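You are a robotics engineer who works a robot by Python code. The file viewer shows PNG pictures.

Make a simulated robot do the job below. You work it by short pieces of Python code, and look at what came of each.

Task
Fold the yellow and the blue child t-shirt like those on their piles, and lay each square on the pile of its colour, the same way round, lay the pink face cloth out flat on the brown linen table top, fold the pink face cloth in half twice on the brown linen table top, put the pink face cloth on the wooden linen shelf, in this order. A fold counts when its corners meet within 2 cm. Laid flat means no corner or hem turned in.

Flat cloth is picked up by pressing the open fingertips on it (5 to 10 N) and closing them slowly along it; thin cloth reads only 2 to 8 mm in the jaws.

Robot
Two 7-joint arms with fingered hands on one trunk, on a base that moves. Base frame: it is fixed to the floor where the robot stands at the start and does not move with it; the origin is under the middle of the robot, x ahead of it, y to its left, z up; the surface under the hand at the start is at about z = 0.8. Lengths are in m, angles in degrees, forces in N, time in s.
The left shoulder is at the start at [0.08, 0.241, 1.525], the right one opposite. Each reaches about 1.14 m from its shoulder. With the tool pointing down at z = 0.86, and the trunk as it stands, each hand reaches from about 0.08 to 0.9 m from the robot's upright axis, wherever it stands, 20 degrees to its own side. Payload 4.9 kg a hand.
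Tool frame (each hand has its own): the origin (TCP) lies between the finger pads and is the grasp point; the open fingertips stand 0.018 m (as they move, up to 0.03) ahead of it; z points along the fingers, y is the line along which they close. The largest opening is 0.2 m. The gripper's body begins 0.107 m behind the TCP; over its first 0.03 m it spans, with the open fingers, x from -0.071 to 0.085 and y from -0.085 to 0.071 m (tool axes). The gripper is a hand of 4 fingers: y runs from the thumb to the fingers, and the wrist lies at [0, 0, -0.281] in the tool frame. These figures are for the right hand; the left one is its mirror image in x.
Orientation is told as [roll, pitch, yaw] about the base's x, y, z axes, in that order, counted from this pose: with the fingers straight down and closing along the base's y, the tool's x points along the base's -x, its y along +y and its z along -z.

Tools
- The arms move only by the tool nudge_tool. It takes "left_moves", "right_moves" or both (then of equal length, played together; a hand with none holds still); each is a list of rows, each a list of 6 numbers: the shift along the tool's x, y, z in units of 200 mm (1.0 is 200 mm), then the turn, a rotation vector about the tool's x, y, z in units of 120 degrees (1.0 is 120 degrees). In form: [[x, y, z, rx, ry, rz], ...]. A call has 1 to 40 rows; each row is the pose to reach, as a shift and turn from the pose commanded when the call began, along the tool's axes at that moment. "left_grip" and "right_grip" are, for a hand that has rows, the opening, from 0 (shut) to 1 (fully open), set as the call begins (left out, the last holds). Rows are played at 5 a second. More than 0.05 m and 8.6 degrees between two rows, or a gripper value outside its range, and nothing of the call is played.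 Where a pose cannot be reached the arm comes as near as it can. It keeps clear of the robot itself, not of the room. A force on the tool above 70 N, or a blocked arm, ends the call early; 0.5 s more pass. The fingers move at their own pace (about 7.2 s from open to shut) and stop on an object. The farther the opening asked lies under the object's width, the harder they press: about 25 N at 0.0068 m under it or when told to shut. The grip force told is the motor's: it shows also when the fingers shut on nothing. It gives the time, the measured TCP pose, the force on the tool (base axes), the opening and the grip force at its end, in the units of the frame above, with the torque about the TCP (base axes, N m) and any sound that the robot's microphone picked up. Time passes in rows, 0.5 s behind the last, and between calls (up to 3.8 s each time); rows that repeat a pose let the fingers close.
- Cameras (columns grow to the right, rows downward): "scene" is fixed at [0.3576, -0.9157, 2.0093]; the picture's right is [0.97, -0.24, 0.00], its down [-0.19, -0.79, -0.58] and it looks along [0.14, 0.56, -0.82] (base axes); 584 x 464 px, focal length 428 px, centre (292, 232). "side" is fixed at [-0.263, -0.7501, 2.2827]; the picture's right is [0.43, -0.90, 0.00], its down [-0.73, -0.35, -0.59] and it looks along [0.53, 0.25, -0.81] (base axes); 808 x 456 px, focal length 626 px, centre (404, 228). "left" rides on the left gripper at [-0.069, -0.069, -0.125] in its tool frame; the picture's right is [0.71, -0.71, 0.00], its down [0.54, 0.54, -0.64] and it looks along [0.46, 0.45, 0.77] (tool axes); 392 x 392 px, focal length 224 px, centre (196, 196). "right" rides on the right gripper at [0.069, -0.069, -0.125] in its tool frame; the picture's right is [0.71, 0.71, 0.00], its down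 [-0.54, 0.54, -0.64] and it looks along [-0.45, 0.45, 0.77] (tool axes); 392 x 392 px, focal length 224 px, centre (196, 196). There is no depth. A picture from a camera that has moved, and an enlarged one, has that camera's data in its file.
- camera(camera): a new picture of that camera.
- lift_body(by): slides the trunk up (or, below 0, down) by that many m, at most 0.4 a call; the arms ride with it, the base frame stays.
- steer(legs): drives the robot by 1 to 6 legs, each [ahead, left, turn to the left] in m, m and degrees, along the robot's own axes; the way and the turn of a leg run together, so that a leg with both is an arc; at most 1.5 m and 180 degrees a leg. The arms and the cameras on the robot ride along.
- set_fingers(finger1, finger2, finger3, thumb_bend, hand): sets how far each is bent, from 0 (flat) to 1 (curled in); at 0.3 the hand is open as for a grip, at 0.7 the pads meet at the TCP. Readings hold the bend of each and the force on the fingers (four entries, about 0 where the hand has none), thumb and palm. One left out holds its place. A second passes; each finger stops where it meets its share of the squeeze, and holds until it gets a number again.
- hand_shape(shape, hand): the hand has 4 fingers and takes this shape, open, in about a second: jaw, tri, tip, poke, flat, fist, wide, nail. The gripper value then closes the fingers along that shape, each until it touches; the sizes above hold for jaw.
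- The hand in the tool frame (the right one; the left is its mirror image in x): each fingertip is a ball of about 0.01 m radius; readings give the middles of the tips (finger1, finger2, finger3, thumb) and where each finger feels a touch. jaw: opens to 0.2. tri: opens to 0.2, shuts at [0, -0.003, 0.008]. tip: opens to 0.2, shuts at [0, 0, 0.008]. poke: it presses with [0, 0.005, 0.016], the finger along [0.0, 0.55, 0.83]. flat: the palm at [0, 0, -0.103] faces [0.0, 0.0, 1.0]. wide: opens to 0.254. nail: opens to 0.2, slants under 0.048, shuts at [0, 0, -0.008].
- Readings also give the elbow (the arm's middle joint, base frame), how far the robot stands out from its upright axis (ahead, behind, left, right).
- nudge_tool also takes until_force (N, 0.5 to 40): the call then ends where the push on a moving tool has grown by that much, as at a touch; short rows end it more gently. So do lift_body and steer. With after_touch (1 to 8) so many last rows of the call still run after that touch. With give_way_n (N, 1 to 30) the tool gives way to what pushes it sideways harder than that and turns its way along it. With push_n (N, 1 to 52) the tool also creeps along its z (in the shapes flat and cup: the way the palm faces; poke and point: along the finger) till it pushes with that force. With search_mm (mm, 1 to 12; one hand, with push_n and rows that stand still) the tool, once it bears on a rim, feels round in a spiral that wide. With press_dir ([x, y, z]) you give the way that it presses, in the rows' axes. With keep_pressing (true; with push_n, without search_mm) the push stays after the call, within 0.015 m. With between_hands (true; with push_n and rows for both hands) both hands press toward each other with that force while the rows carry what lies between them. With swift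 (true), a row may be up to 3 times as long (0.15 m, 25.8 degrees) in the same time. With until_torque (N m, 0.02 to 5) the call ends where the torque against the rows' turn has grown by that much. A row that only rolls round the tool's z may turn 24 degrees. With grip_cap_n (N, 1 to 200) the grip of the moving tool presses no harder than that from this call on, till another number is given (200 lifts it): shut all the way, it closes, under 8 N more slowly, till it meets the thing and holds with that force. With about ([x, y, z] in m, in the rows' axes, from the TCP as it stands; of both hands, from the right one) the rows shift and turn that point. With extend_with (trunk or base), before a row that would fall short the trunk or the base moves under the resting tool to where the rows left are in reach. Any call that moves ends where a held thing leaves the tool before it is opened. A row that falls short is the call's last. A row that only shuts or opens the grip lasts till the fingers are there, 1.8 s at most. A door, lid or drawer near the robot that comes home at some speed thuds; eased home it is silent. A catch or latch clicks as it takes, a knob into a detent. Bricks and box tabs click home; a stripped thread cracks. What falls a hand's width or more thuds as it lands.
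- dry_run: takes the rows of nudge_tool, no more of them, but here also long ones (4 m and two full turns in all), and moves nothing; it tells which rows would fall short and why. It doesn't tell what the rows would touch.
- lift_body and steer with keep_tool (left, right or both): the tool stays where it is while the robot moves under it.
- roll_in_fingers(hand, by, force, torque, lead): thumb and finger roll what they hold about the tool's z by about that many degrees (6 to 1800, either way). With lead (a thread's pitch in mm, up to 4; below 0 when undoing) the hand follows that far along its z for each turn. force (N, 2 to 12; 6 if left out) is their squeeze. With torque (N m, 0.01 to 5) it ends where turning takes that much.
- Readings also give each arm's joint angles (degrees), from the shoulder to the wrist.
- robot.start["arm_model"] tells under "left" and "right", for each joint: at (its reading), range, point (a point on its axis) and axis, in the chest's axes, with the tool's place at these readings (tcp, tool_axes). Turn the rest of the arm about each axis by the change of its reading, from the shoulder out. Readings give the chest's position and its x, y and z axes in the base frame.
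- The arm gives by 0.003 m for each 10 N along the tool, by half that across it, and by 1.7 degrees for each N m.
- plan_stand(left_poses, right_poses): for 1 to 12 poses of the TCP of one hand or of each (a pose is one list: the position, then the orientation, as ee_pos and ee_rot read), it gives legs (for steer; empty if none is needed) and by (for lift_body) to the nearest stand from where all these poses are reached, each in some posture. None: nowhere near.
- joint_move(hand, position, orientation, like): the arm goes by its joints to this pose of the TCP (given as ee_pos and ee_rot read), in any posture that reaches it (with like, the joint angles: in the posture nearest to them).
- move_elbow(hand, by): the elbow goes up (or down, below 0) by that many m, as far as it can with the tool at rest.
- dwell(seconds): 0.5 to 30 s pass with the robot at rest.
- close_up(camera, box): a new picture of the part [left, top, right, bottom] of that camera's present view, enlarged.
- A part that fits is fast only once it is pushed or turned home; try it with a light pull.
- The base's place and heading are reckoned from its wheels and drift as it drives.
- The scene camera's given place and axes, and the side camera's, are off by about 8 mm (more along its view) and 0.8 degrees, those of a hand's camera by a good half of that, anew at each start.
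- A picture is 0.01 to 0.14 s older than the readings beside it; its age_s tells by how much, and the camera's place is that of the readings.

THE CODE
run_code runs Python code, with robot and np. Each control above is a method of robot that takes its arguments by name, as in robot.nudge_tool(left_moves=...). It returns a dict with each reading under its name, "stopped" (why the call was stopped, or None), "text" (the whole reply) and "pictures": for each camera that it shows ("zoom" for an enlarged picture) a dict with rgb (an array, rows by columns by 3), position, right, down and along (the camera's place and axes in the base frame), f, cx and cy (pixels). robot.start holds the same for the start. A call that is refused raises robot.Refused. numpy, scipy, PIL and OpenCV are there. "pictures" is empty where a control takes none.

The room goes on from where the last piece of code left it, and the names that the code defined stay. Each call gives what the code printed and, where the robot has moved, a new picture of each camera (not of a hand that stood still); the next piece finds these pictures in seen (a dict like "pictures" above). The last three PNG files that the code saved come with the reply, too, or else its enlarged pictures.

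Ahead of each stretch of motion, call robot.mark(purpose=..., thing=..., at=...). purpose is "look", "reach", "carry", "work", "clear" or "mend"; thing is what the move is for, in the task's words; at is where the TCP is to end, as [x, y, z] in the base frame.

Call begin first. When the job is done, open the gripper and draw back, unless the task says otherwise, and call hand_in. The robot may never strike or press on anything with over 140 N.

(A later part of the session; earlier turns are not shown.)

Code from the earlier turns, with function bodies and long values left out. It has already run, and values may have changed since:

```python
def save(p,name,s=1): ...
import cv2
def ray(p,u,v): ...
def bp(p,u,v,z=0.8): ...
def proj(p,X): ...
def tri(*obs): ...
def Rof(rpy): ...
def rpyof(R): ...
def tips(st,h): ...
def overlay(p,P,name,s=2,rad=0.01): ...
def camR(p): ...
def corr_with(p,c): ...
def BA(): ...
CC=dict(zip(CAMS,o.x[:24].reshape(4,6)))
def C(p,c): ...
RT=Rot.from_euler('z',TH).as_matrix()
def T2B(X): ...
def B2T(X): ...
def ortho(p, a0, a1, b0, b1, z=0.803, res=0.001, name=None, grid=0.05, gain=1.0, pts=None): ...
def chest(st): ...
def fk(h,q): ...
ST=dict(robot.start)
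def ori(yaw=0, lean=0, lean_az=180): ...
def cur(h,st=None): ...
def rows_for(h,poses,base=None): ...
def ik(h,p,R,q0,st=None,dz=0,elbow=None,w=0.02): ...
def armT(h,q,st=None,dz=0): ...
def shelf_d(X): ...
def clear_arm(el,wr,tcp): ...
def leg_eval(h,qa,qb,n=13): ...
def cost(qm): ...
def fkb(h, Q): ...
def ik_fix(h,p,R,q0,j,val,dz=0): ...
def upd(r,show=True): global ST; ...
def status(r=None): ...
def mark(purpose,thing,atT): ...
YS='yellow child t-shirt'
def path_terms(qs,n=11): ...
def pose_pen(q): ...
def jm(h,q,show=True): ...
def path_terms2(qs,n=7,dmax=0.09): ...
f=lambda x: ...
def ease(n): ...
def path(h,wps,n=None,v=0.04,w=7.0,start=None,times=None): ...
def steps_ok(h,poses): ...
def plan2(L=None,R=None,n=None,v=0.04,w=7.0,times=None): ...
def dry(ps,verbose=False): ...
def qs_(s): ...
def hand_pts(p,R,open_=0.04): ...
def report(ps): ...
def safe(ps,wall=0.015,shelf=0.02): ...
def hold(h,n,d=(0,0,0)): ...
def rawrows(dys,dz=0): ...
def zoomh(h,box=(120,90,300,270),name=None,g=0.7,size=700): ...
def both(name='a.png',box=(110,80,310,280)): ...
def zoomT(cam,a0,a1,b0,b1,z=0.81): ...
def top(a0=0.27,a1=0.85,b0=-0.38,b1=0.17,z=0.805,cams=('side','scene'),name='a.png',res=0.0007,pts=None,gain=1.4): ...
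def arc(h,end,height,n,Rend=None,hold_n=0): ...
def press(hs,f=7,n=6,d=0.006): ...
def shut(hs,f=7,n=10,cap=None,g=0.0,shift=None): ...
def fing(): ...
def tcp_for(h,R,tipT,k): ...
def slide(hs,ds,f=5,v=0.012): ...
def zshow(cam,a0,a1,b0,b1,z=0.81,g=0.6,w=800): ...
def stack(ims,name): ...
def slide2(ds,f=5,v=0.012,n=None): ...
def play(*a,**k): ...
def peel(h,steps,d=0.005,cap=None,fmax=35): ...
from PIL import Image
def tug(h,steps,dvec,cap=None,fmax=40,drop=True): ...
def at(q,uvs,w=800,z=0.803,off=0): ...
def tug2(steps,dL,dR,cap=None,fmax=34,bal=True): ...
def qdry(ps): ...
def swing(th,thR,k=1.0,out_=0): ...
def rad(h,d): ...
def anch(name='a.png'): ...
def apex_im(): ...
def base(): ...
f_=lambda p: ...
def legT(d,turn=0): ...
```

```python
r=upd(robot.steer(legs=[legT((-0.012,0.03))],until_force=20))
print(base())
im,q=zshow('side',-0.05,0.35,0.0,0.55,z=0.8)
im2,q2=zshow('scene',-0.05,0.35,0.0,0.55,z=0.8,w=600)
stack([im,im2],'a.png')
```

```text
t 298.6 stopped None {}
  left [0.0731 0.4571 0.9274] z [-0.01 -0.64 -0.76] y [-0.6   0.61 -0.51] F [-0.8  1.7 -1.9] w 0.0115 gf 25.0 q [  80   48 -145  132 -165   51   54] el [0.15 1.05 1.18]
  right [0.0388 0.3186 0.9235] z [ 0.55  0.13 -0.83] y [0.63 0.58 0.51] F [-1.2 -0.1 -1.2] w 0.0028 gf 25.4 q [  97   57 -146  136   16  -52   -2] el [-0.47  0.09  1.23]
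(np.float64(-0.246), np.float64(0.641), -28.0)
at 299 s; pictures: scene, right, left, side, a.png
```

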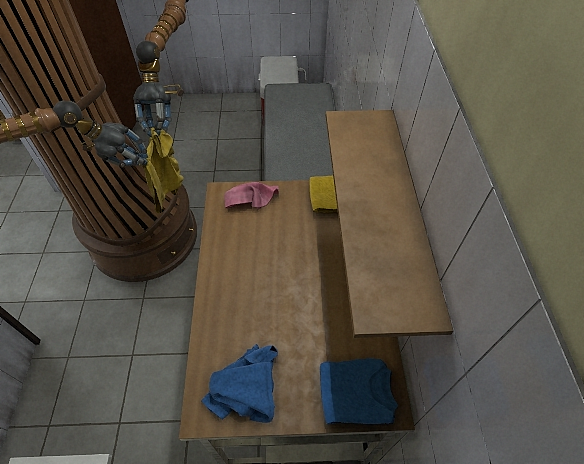

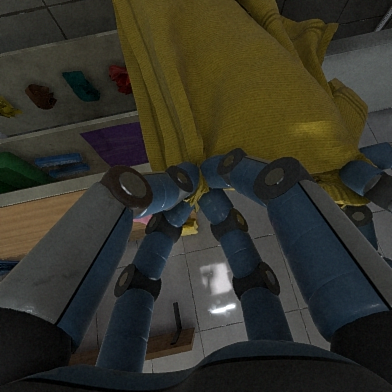

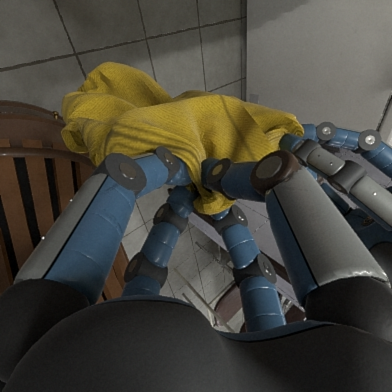

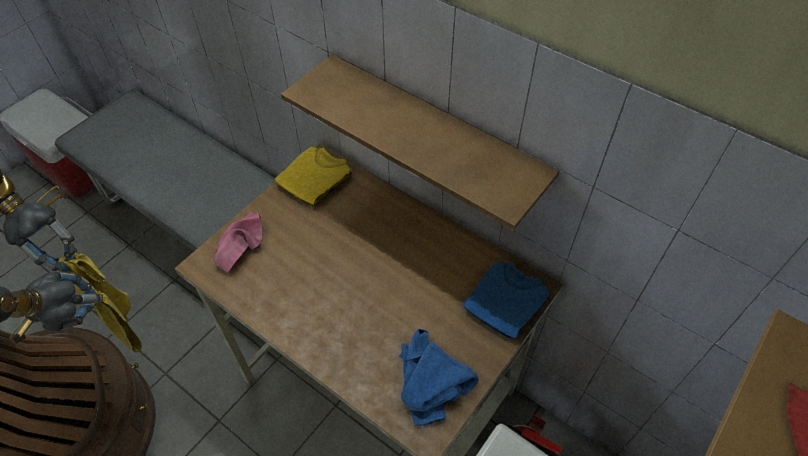

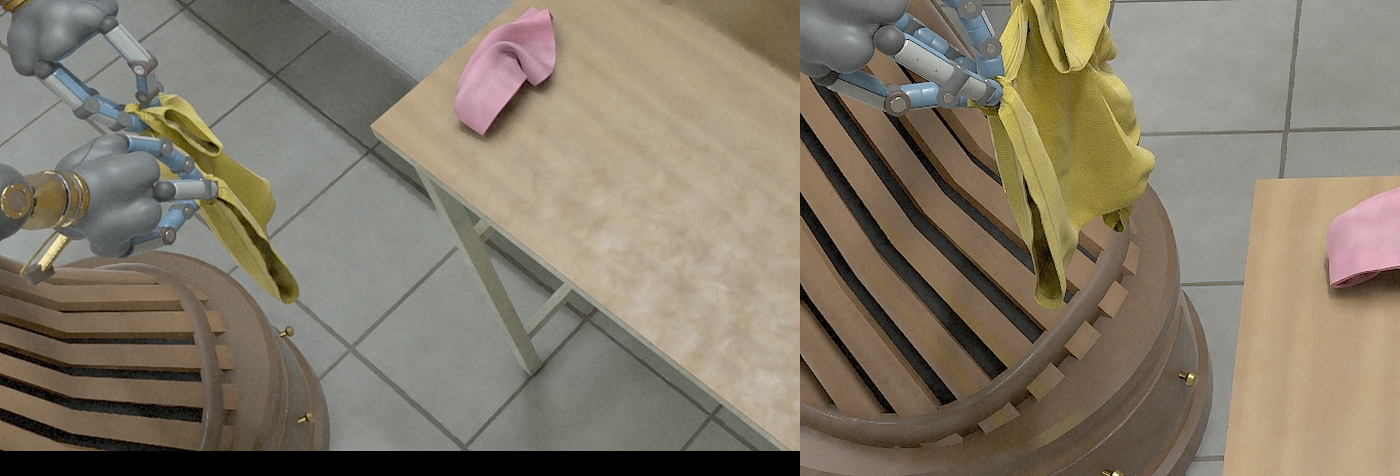

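```python
def leg_to(a_,b_,h_):
    a0,b0,h0=base(); ph=np.radians(h_-h0); d=np.array(legT((a_-a0,b_-b0))[:2])
    V=np.eye(2) if abs(ph)<1e-4 else np.array([[np.sin(ph),-(1-np.cos(ph))],[1-np.cos(ph),np.sin(ph)]])/ph
    u=np.linalg.solve(V,d); return [float(u[0]),float(u[1]),float(h_-h0)]
mark('carry',YS,(0.22,-0.25,0.92))
lg=leg_to(-0.17,-0.10,0); print(lg)
upd(robot.steer(legs=[lg])); print(base())
im,q=zshow('side',0.05,0.40,-0.4,0.1,z=0.8)
im2,q2=zshow('scene',0.05,0.40,-0.4,0.1,z=0.8,w=600)
stack([im,im2],'a.png')
```

```text
[0.2555418747717546, -0.707623523914942, 28.0]
t 303.3 stopped None {}
  left [ 0.203  -0.1047  0.9274] z [ 0.3  -0.57 -0.76] y [-0.82  0.26 -0.51] F [ 0.1 -0.6 -2.8] w 0.0115 gf 24.6 q [  80   48 -145  132 -165   51   54] el [-0.01  0.45  1.18]
  right [ 0.2381 -0.2431  0.9235] z [ 0.42  0.38 -0.83] y [0.29 0.81 0.51] F [-1.7  1.7 -1.6] w 0.0029 gf 25.3 q [  98   57 -146  136   16  -52   -2] el [-0.11 -0.69  1.23]
(np.float64(-0.167), np.float64(-0.09), 0.2)
at 303 s; pictures: scene, right, left, side, a.png
```

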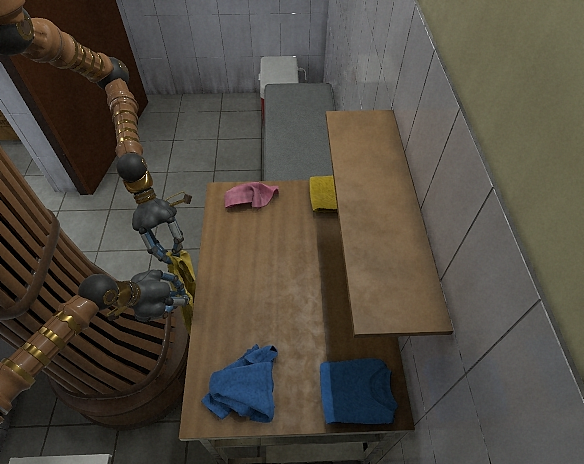

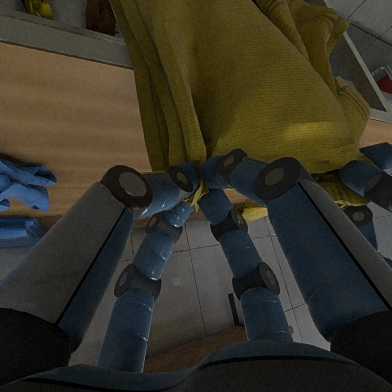

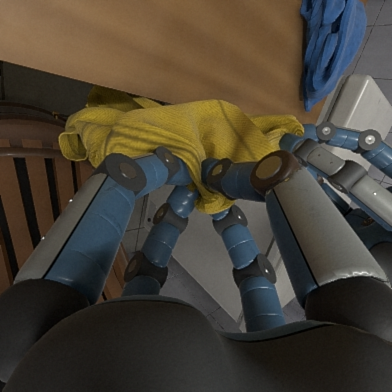

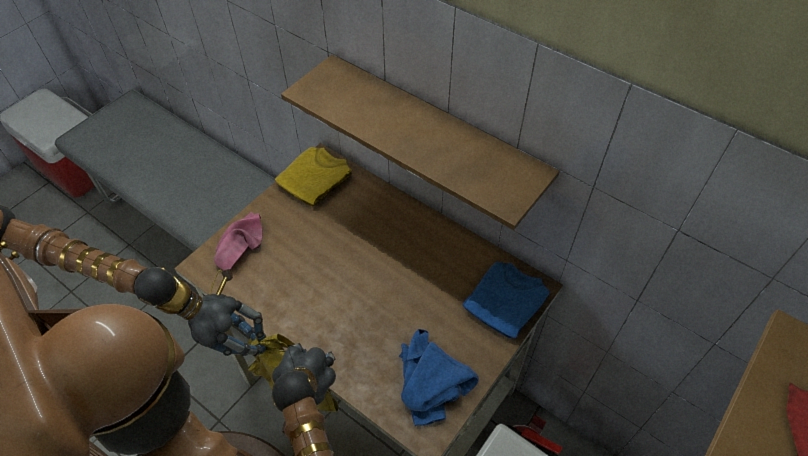

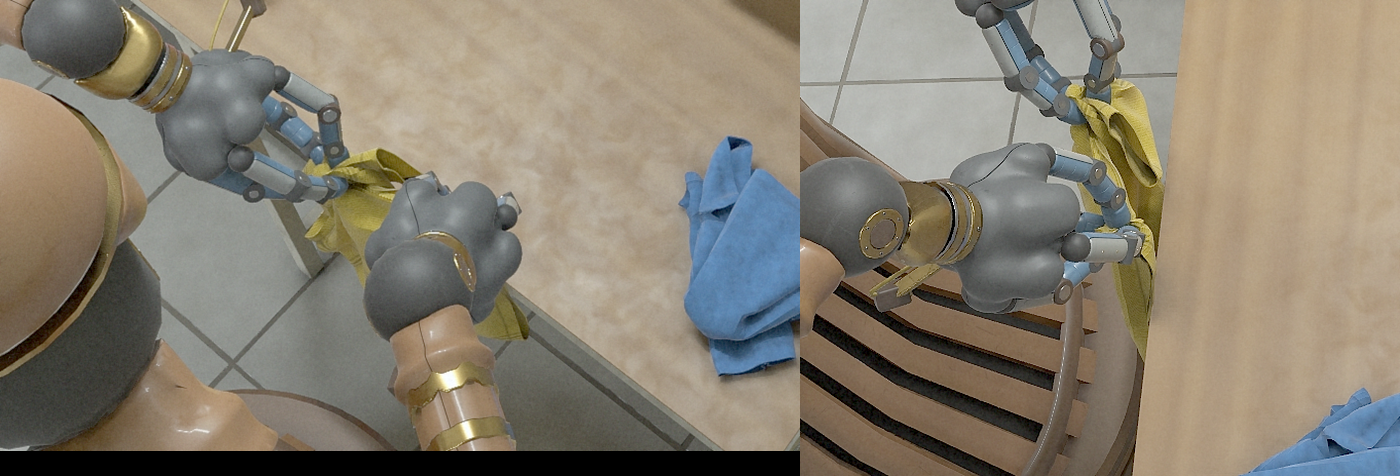

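```python
def ori2(yaw,la=0,lb=0):
    # wrist leans la deg toward +a and lb deg toward +b
    l=np.hypot(la,lb); return ori(yaw,l,np.degrees(np.arctan2(lb,la)))
mark('carry',YS,(0.615,-0.235,0.85))
RL=ori2(90,-18,24); RR=ori2(-45,-18,-14)
ps=plan2(L=[((0.32,-0.088,0.93),ori2(85,-18,28)),((0.55,-0.085,0.93),RL),((0.645,-0.085,0.925),RL),((0.635,-0.085,0.885),RL),((0.612,-0.085,0.855),ori2(90,-8,24))],
         R=[((0.33,-0.237,0.92),ori2(-35,-20,-17)),((0.555,-0.235,0.91),RR),((0.655,-0.235,0.895),RR),((0.648,-0.235,0.87),RR),((0.635,-0.235,0.85),ori2(-45,-8,-14))],n=28)
play(safe(ps),grip_cap_n=8)
im,q=zshow('side',0.25,0.75,-0.33,0.17,z=0.81)
im2,q2=zshow('scene',0.25,0.75,-0.33,0.17,z=0.81,w=700)
stack([im,im2],'a.png')
```

```text
left 28 rows; wall gap 0.176 shelf gap 0.073 zmin 0.796
right 28 rows; wall gap 0.110 shelf gap 0.056 zmin 0.819
t 309.3 stopped None {}
  left [ 0.6127 -0.0854  0.8554] z [ 0.14 -0.41 -0.9 ] y [-0.99 -0.03 -0.14] F [-0.1 -2.3 -0.6] w 0.0103 gf 8.4 q [  25   48  -80   65 -117   59   34] el [0.24 0.26 1.21]
  right [ 0.6354 -0.2344  0.8496] z [ 0.14  0.24 -0.96] y [0.69 0.68 0.27] F [-2.2  2.5  0.2] w 0.0024 gf 8.4 q [ 33  52 -84  63  61 -64 -15] el [ 0.24 -0.49  1.23]
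at 309 s; pictures: scene, right, left, side, a.png
```

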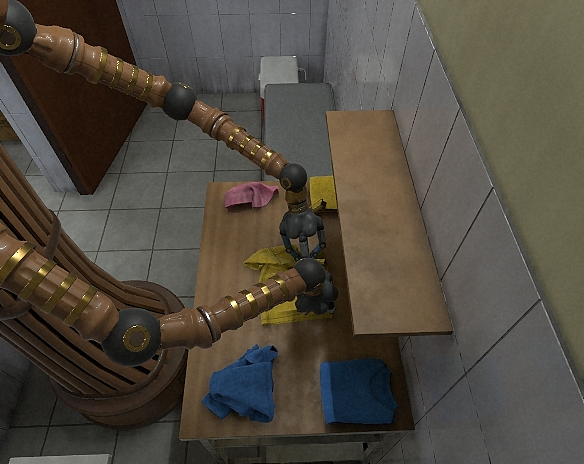

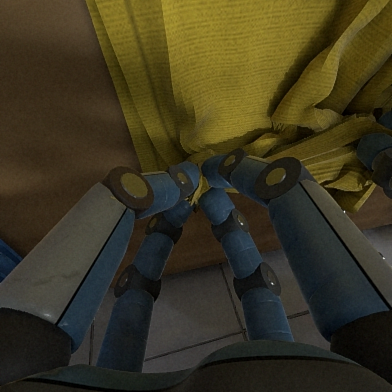

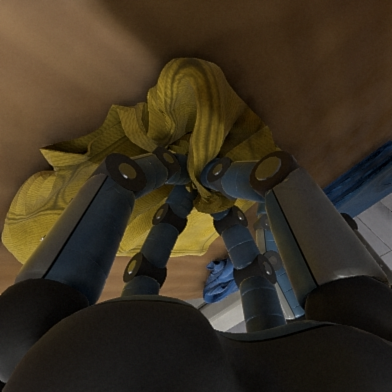

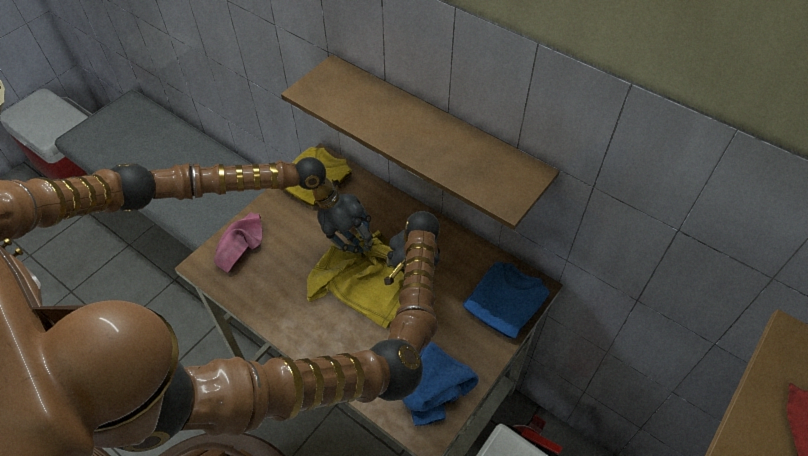

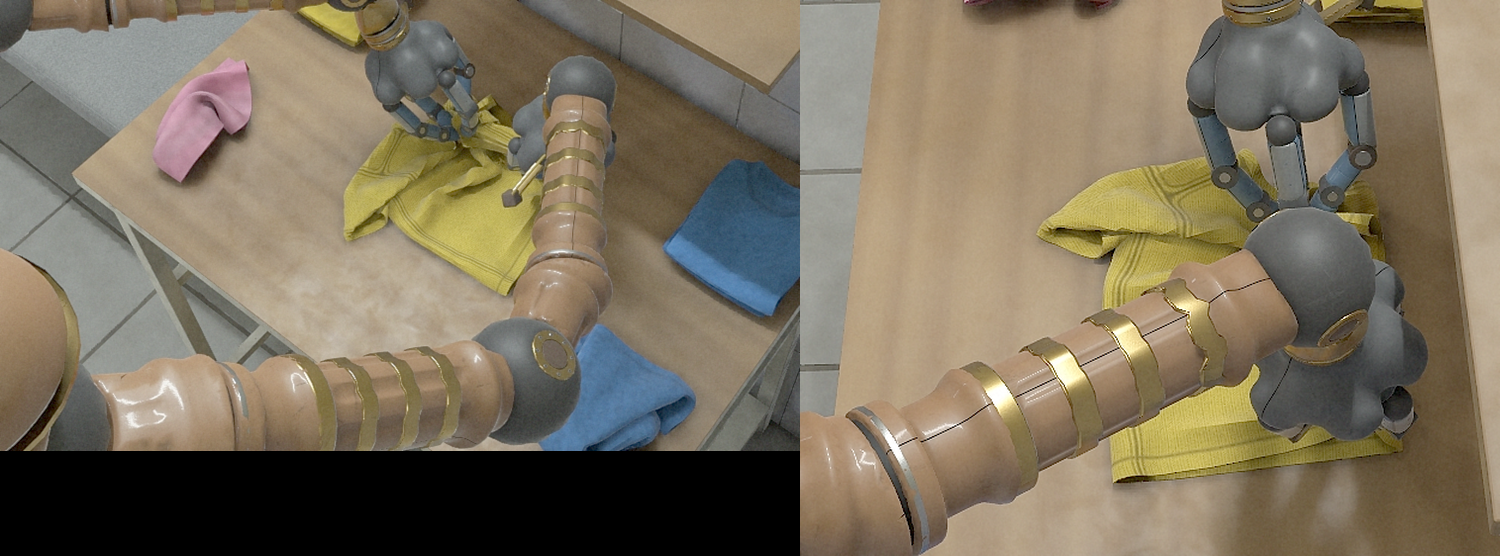

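```python
mark('clear',YS,(0.47,-0.40,0.97))
play({'left':hold('left',5),'right':hold('right',5)},lg=0.45,rg_=0.45,check=False,show=False)
ps=plan2(L=[((0.595,-0.06,0.92),ori2(90,-8,20)),((0.52,0.13,0.97),ori(90))],
         R=[((0.615,-0.255,0.91),ori2(-45,-8,-12)),((0.47,-0.42,0.97),ori(-60))],n=12)
play(safe(ps))
qs=top(0.27,0.80,-0.36,0.14,res=0.0007)
```

```text
left 12 rows; wall gap 0.194 shelf gap 0.070 zmin 0.814
right 12 rows; wall gap 0.131 shelf gap 0.048 zmin 0.836
t 314.7 stopped None {}
  left [0.519  0.1298 0.9702] z [ 0. -0. -1.] y [-1. -0. -0.] F [0.7 0.1 0.8] w 0.0883 gf 0.0 q [  48   60  -92   94 -121   89   47] el [0.2  0.41 1.28]
  right [ 0.4694 -0.4204  0.9697] z [-0.    0.01 -1.  ] y [0.86 0.5  0.  ] F [-0.7  1.4 -0.9] w 0.0898 gf 0.2 q [ 64  57 -95 101  57 -92   8] el [ 0.12 -0.65  1.26]
at 315 s; pictures: scene, right, left, side, a.png
```

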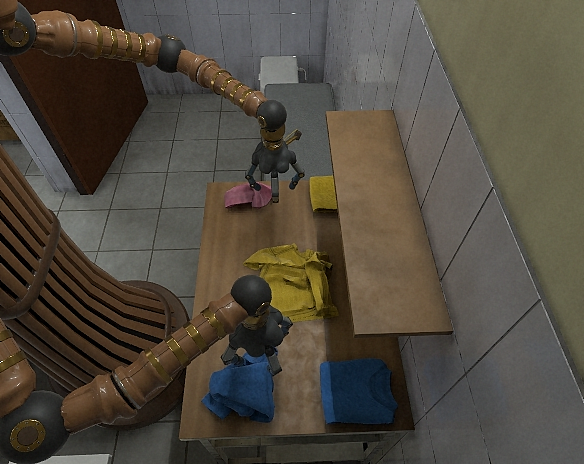

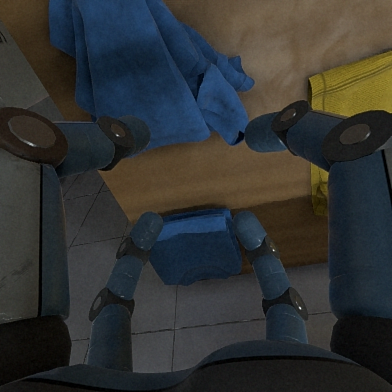

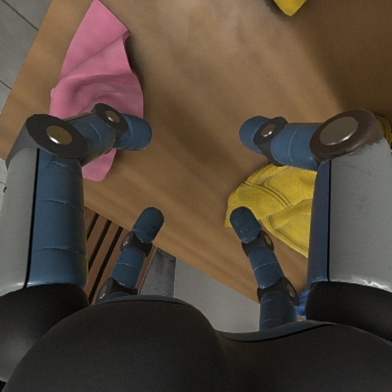

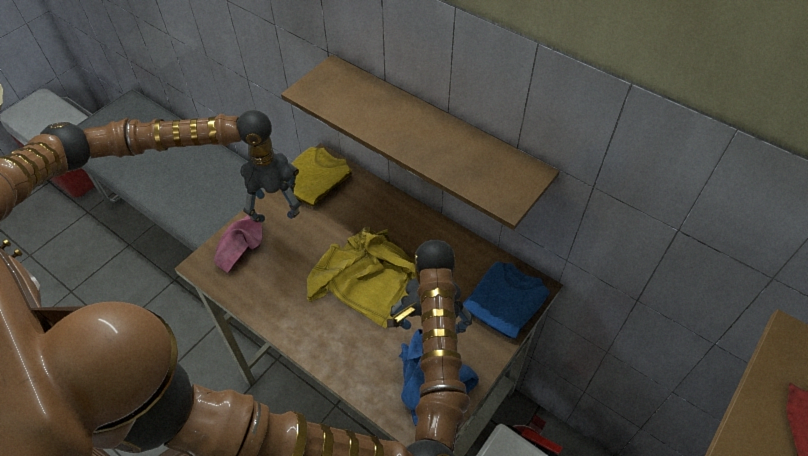

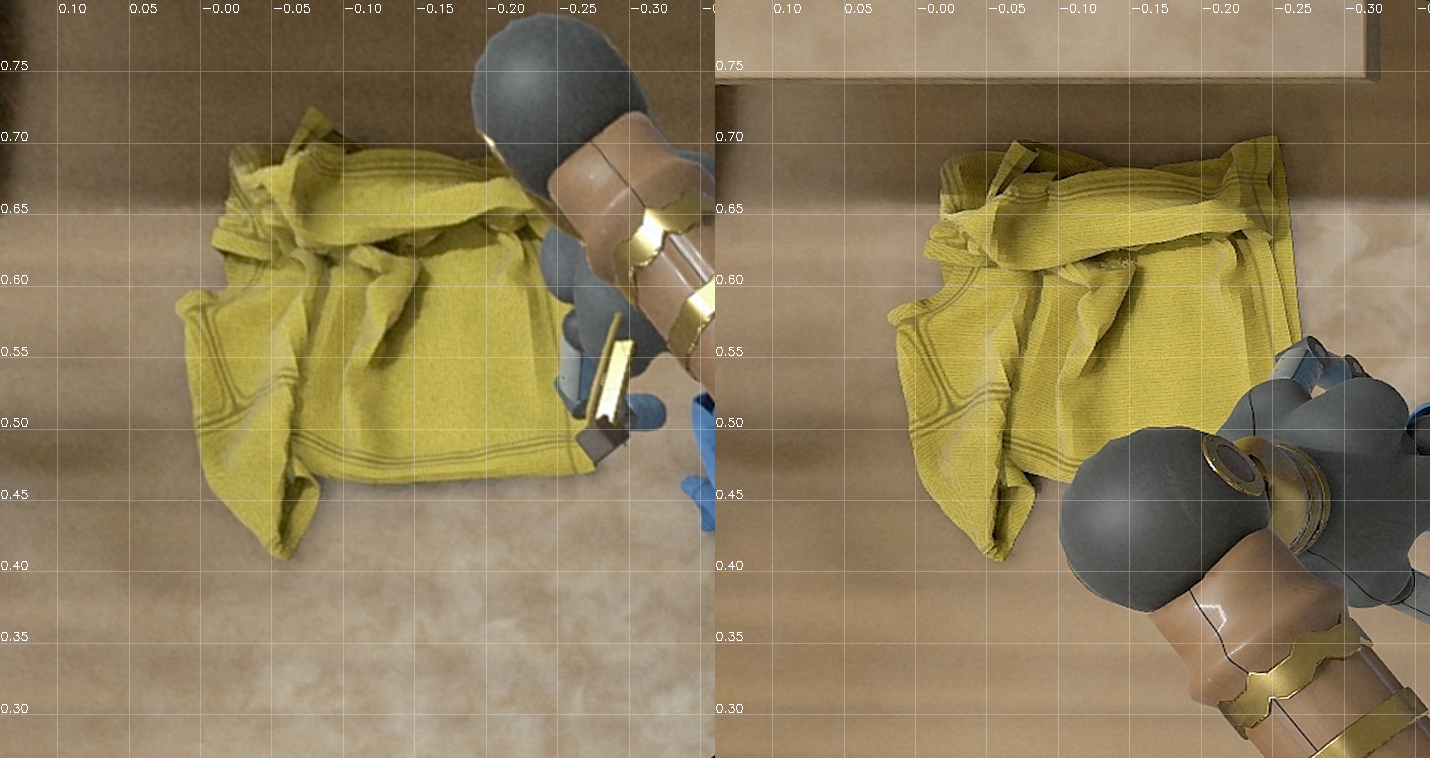

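```python
im,q=zshow('side',0.42,0.72,-0.16,0.05,z=0.81,w=900)
im2,q2=zshow('scene',0.42,0.72,-0.16,0.05,z=0.81,w=900)
Image.fromarray(im).save('a.png'); Image.fromarray(im2).save('b.png')
```

```text
at 315 s; pictures: a.png, b.png
```

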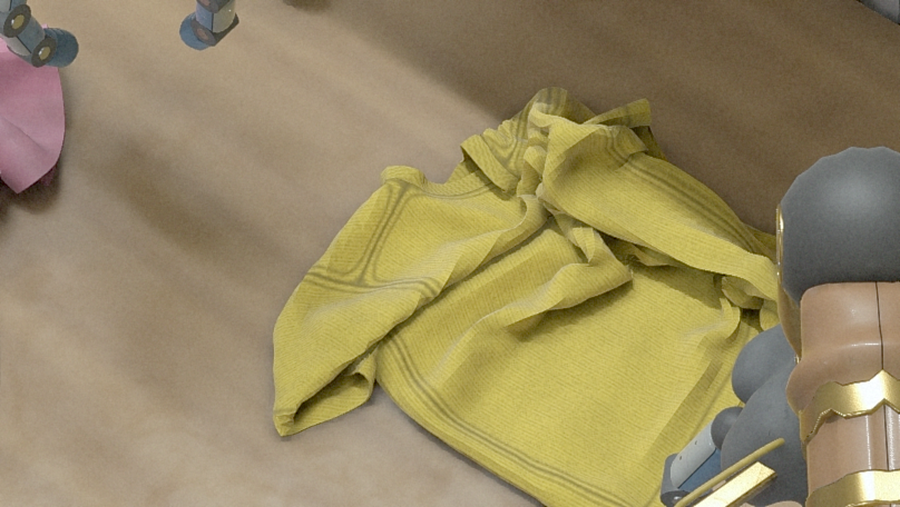

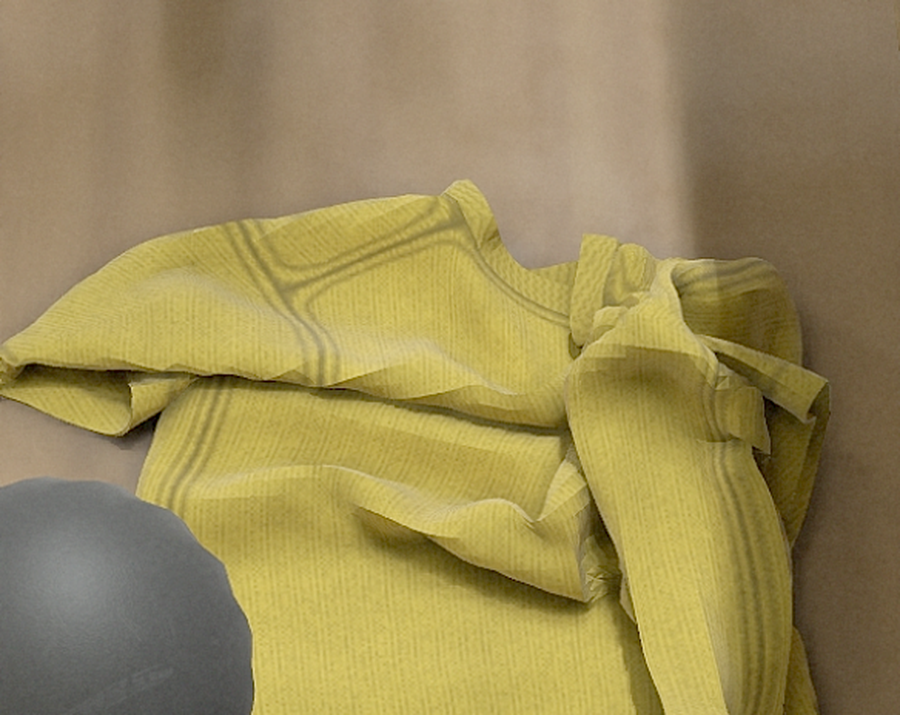

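```python
def tri2(qa,uva,qb,uvb,wa=800,wb=800):
    sa=qa['rgb'].shape[1]/wa; sb=qb['rgb'].shape[1]/wb
    X,e=tri((qa,uva[0]*sa,uva[1]*sa),(qb,uvb[0]*sb,uvb[1]*sb)); return B2T(X).round(4),e
print(tri2(q,(352,283),q2,(297,293),900,900), tri2(q,(400,190),q2,(450,215),900,900), tri2(q,(545,100),q2,(705,272),900,900))
mark('reach',YS,(0.522,-0.024,0.823))
ps=plan2(R=[((0.50,-0.15,0.92),ori(-45)),((0.522,-0.03,0.875),ori(-45)),((0.522,-0.024,0.836),ori(-45))],
         L=[((0.53,0.17,0.975),ori(90)),((0.54,0.2,0.98),ori(90)),((0.545,0.21,0.98),ori(90))],n=15)
play(safe(ps),rg_=0.24,lg=0.24,grip_cap_n=7)
press(['right'],5,n=7,d=0.009)
im,_=zoomh('right',(110,80,310,280),g=0.55)
shut(['right'],5,n=6,cap=7); fing()
im2,_=zoomh('right',(110,80,310,280),g=0.55)
stack([im,im2],'a.png')
```

```text
(array([ 0.5181, -0.0142,  0.787 ]), [0.0012, 0.0012]) (array([ 0.5725, -0.0085,  0.8221]), [0.0009, 0.0009]) (array([ 0.6577, -0.0566,  0.858 ]), [0.0015, 0.0015])
left 15 rows; wall gap 0.243 shelf gap 0.089 zmin 0.952
right 15 rows; wall gap 0.241 shelf gap 0.112 zmin 0.818
t 318.9 stopped None {}
  left [0.5455 0.21   0.9799] z [-0.01  0.   -1.  ] y [-1.   -0.    0.01] F [-0.1  0.9 -0.9] w 0.047 gf 0.0 q [  51   62  -91   89 -118   88   38] el [0.19 0.43 1.3 ]
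  right [ 0.5247 -0.0239  0.835 ] z [ 0.   -0.01 -1.  ] y [ 0.71  0.7  -0.  ] F [-0.9 -0.3  1.3] w 0.047 gf 0.1 q [  8  53 -86  62  54 -77  13] el [ 0.28 -0.34  1.24]
t 320.4 stopped None {}
  left [0.5456 0.2099 0.9796] z [-0.01  0.   -1.  ] y [-1.   -0.    0.01] F [ 0.   0.8 -0.7] w 0.047 gf 0.0 q [  51   62  -91   89 -118   88   38] el [0.19 0.43 1.3 ]
  right [ 0.5254 -0.0243  0.8253] z [ 0.   -0.01 -1.  ] y [ 0.71  0.7  -0.  ] F [-0.2 -0.   1.6] w 0.047 gf 0.0 q [  7  52 -86  61  54 -76  12] el [ 0.28 -0.34  1.23]
t 324.2 stopped None {}
  left [0.5455 0.2099 0.9797] z [-0.01  0.   -1.  ] y [-1.   -0.    0.01] F [-0.1  0.6 -0.7] w 0.047 gf 0.0 q [  51   62  -91   89 -118   88   38] el [0.19 0.43 1.3 ]
  right [ 0.526  -0.0239  0.8229] z [ 0. -0. -1.] y [ 0.71  0.7  -0.  ] F [-1.4 -0.6  5. ] w 0.0 gf 7.2 q [  7  52 -86  60  54 -76  12] el [ 0.27 -0.33  1.23]
  left ff [0.1, 0.1, 0.0, 0.0, 0.0, 0.0] tips [[-34, 0, 8], [0, 34, 9], [34, 0, 8], [0, -34, 9]]
  right ff [0.1, 0.0, 0.0, 0.0, 0.0, 0.0] tips [[14, -2, 10], [2, 11, 10], [-14, -2, 11], [0, -6, 9]]
at 324 s; pictures: scene, right, left, side, a.png
```

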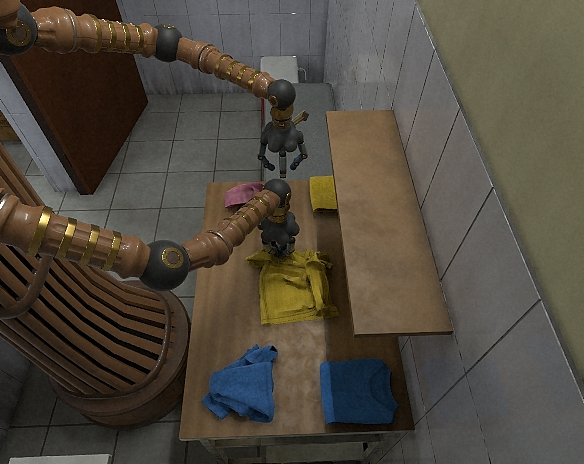

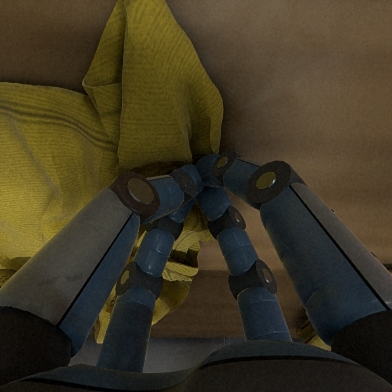

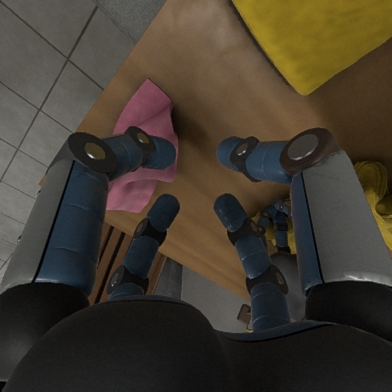

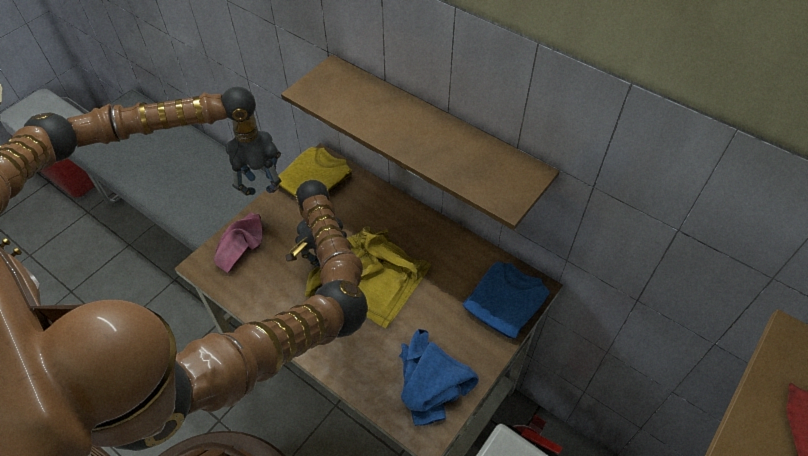

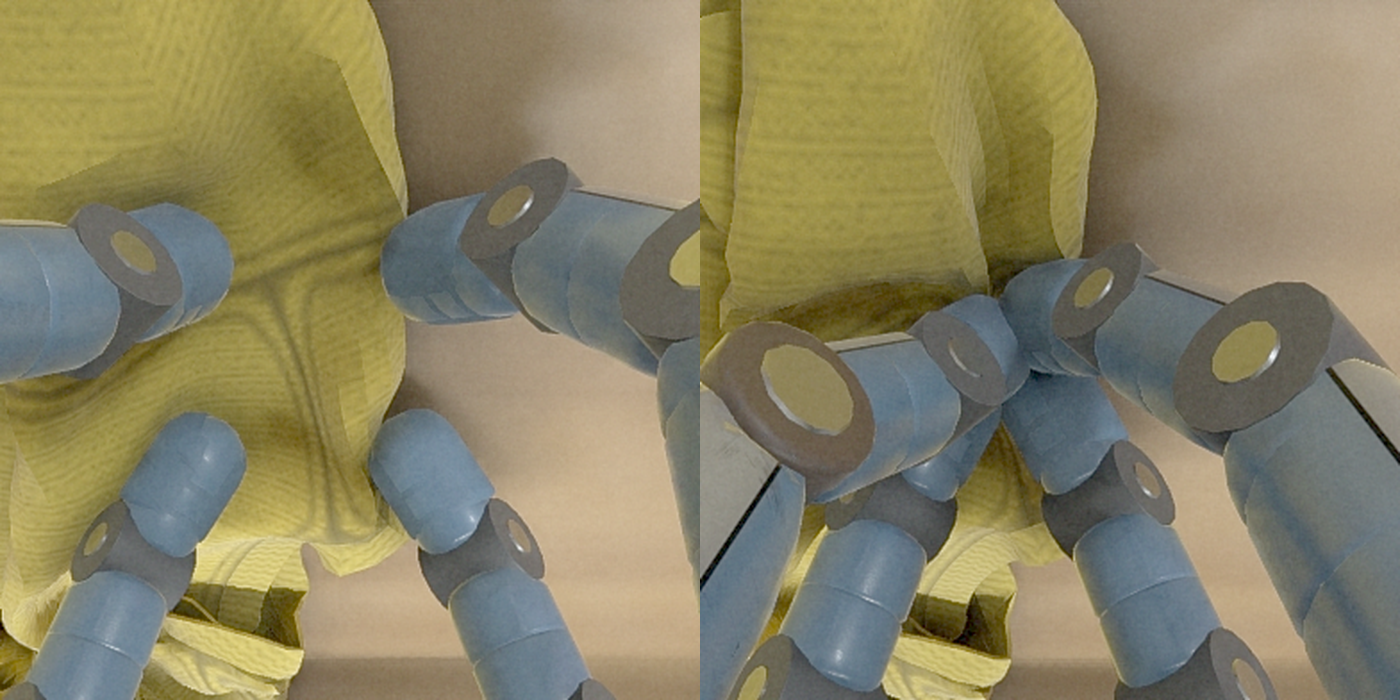

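```python
def tipsT(h):
    p,R=cur(h); return np.array([p+R@np.array(t) for t in ST[h+'_fingertips']])
def chk(h,r=0.06,w=700):
    p,R=cur(h); out=[];qs=[]
    for cam in('side','scene'):
        im,q=zshow(cam,p[0]-r,p[0]+r,p[1]-r,p[1]+r,z=p[2]-0.008,w=w); im=im.copy(); s=w/q['rgb'].shape[1]
        for t in tipsT(h):
            uv=proj(q,T2B([t]))[0]*s; d=np.linalg.norm(T2B(t)-q['position'])
            cv2.circle(im,(int(uv[0]),int(uv[1])),int(0.01*q['f']*s/d),(255,0,0),1)
        out.append(im); qs.append(q)
    stack(out,'a.png'); return qs
qq=chk('left')
```

```text
at 328 s; pictures: a.png
```

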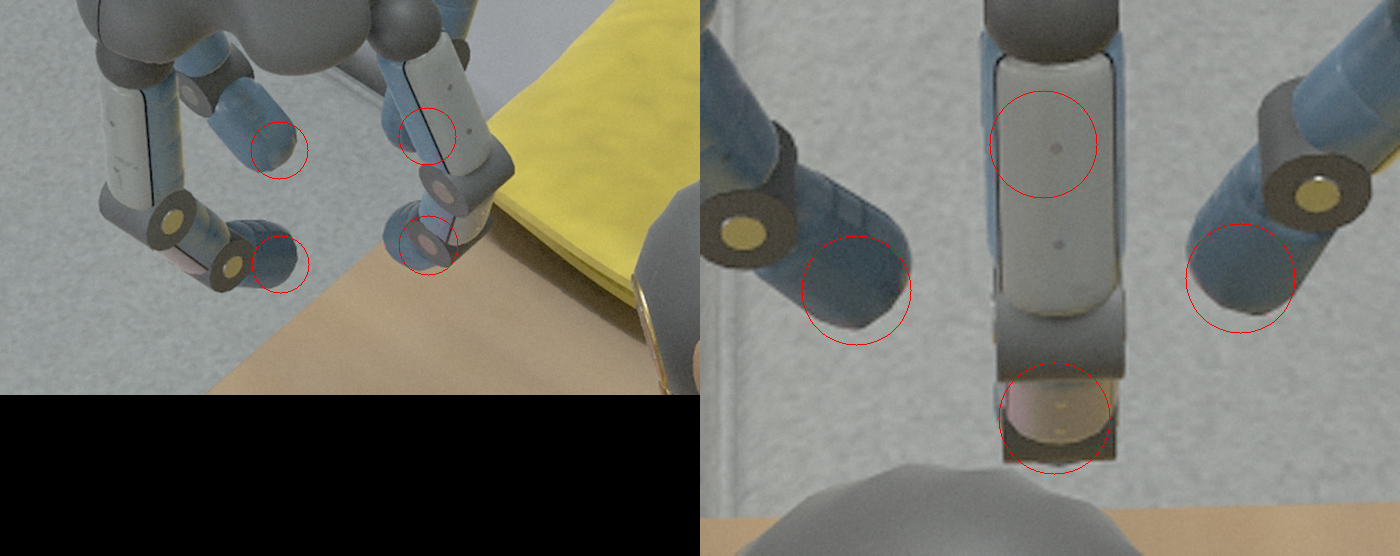

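```python
OFF=np.array([-0.0005,0.0053,0])
def cur(h,st=None):
    st=st or ST
    return B2T(st[h+'_ee_pos'])+OFF,RT.T@Rof(st[h+'_ee_rot'])
def C(p,c):
    q=corr_with(p,CC[c])
    if c in('left','right'): q=dict(q); q['position']=np.array(q['position'])+T2B(OFF)
    return q
def Fz(h): return B2T(ST[h+'_wrist_force'])[2]
mark('mend',YS,(0.525,-0.02,0.822))
play(plan2(R=[((0.526,-0.02,0.872),ori(-65))],n=5),rg_=0.5,show=False)
upd(robot.hand_shape(shape='tip',hand='right'),False)
play(plan2(R=[((0.526,-0.02,0.868),ori(-90))],n=6),rg_=0.29,grip_cap_n=7)
fing()
im,qh=zoomh('right',(90,70,330,310),g=0.55)
im2,q2=zshow('side',0.40,0.68,-0.14,0.06,z=0.81)
stack([im,im2],'a.png')
```

```text
t 332.0 stopped None {}
  left [0.5451 0.2153 0.9797] z [-0.01  0.   -1.  ] y [-1.   -0.    0.01] F [-0.4  0.4 -0.3] w 0.047 gf 0.0 q [  51   62  -91   89 -118   88   38] el [0.19 0.43 1.3 ]
  right [ 0.5254 -0.0202  0.868 ] z [ 0.  0. -1.] y [ 1. -0.  0.] F [-2.3  1.7  1.1] w 0.1105 gf 0.0 q [  9  50 -77  67  48 -84  56] el [ 0.26 -0.35  1.22]
  left ff [0.1, 0.0, 0.0, 0.0, 0.0, 0.0] tips [[-34, 0, 8], [0, 34, 9], [34, 0, 8], [0, -34, 9]]
  right ff [0.1, 0.0, 0.0, 0.0, 0.0, 0.0] tips [[146, 0, -12], [0, 59, 8], [-146, 1, -13], [0, -71, 9]]
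at 332 s; pictures: scene, right, side, a.png
```

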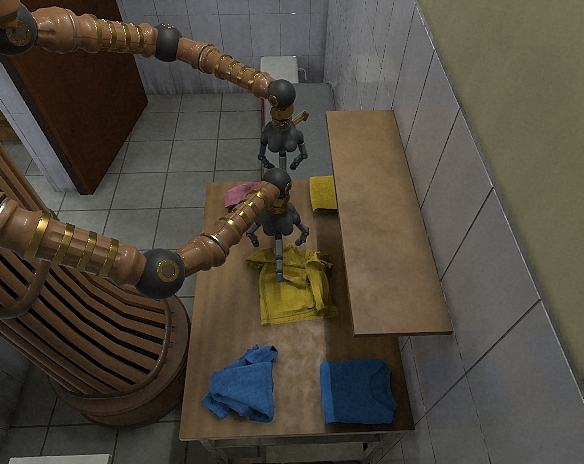

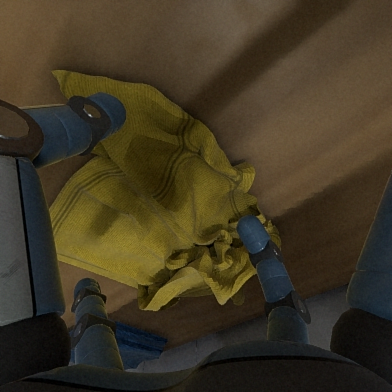

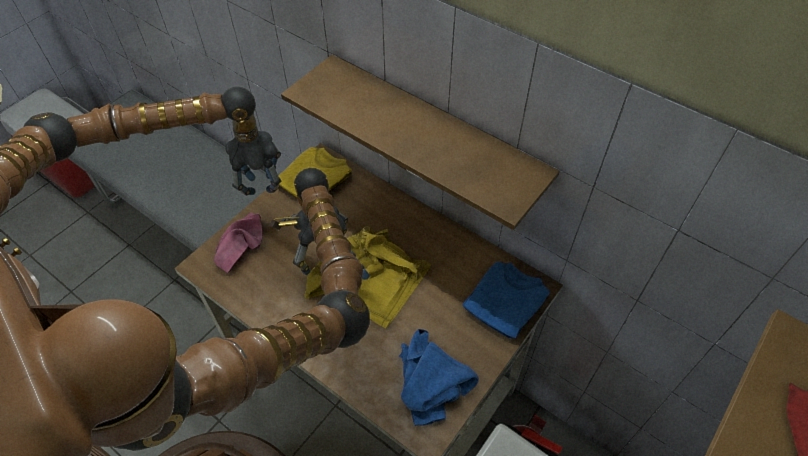

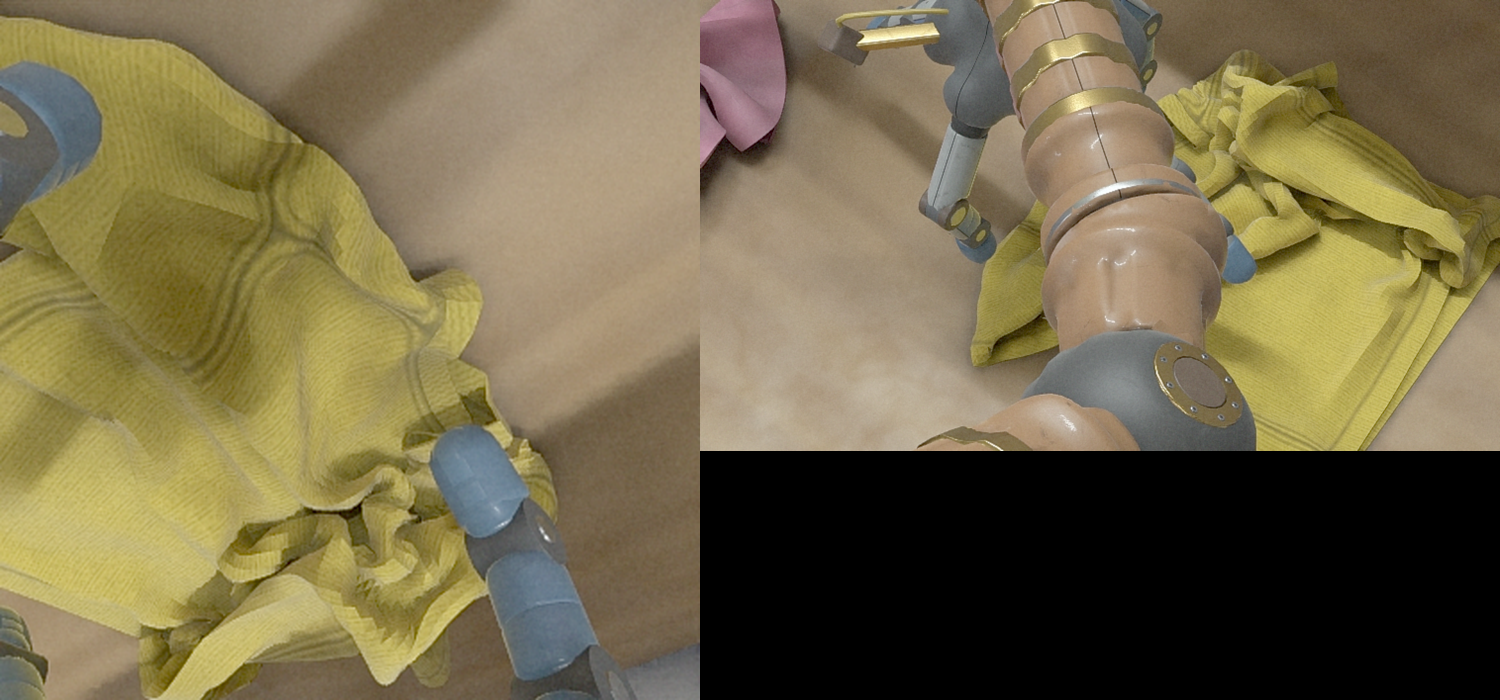

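```python
qh=C(qh,'right')
print(at(qh,[(282,222),(435,325),(300,145),(355,195),(410,275)],w=700,z=0.812))
def touch(hs,f=5.5,zc=None,tries=3):
    for i in range(tries):
        press(hs,f,n=4,d=0.002 if i==0 else 0.0005)
        if all(Fz(h)>f-1.8 for h in hs): return True
    return False
```

```text
[[ 0.5136 -0.0212  0.812 ]
 [ 0.5757 -0.0127  0.812 ]
 [ 0.5012 -0.0008  0.812 ]
 [ 0.5227 -0.0001  0.812 ]
 [ 0.5548 -0.0062  0.812 ]]
at 332 s; pictures: none, as the robot has not moved
```

```python
mark('reach',YS,(0.523,-0.02,0.822))
play(plan2(R=[((0.523,-0.02,0.8235),ori(-90))],n=6))
print(touch(['right'],6))
shut(['right'],6,n=3,cap=7); fing()
play({'right':hold('right',4,(0,0,0.03))},check=False); fing()
im,qh=zoomh('right',(90,70,330,310),g=0.55)
im2,q2=zshow('scene',0.40,0.72,-0.2,0.06,z=0.81)
stack([im,im2],'a.png')
```

```text
t 333.6 stopped None {}
  left [0.5452 0.2153 0.9796] z [-0.01  0.   -1.  ] y [-1.   -0.    0.01] F [-0.4  0.  -0.6] w 0.047 gf 0.0 q [  51   62  -91   89 -118   89   38] el [0.19 0.43 1.29]
  right [ 0.5234 -0.0197  0.8234] z [-0.  0. -1.] y [ 1.  0. -0.] F [-2.1 -1.1  1. ] w 0.0576 gf 0.2 q [  7  48 -78  61  48 -79  54] el [ 0.26 -0.33  1.21]
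t 334.8 stopped None {}
  left [0.545  0.2153 0.9797] z [-0.01  0.   -1.  ] y [-1.   -0.    0.01] F [-0.5 -0.  -0.6] w 0.047 gf 0.0 q [  51   62  -91   88 -118   89   38] el [0.19 0.43 1.29]
  right [ 0.5234 -0.0197  0.8206] z [-0.  0. -1.] y [ 1. -0. -0.] F [-2.7 -0.9  5.8] w 0.0598 gf 0.1 q [  7  48 -78  60  48 -78  54] el [ 0.26 -0.33  1.21]
True
t 338.2 stopped None {}
  left [0.5451 0.2154 0.9798] z [-0.01  0.   -1.  ] y [-1.   -0.    0.01] F [-0.4  0.1 -0.7] w 0.047 gf 0.1 q [  51   62  -91   88 -118   89   38] el [0.19 0.43 1.29]
  right [ 0.5235 -0.02    0.8221] z [-0.  0. -1.] y [ 1. -0. -0.] F [-1.9 -0.1  5.8] w 0.0 gf 7.5 q [  7  48 -78  61  48 -79  54] el [ 0.26 -0.33  1.21]
  left ff [0.0, 0.1, 0.0, 0.0, 0.0, 0.0] tips [[-34, 0, 8], [0, 34, 9], [34, 0, 8], [0, -34, 9]]
  right ff [0.0, 0.1, 0.0, 0.1, 0.0, 0.0] tips [[122, 0, 2], [0, 14, 10], [-123, 0, 5], [0, -7, 9]]
t 339.4 stopped None {}
  left [0.5452 0.2153 0.9797] z [-0.01  0.   -1.  ] y [-1.   -0.    0.01] F [-0.1  0.2 -0.8] w 0.047 gf 0.1 q [  51   62  -91   89 -118   89   38] el [0.19 0.43 1.29]
  right [ 0.5236 -0.0201  0.8495] z [-0.  0. -1.] y [ 1. -0. -0.] F [-2.5  0.4  0.6] w 0.0 gf 7.2 q [  9  49 -77  65  48 -82  55] el [ 0.26 -0.34  1.22]
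  left ff [0.0, 0.0, 0.0, 0.1, 0.1, 0.0] tips [[-34, 0, 8], [0, 34, 9], [34, 0, 8], [0, -34, 9]]
  right ff [0.0, 0.1, 0.0, 0.0, 0.0, 0.0] tips [[115, 0, 6], [0, 14, 10], [-116, 0, 6], [0, -7, 9]]
at 339 s; pictures: scene, right, side, a.png
```

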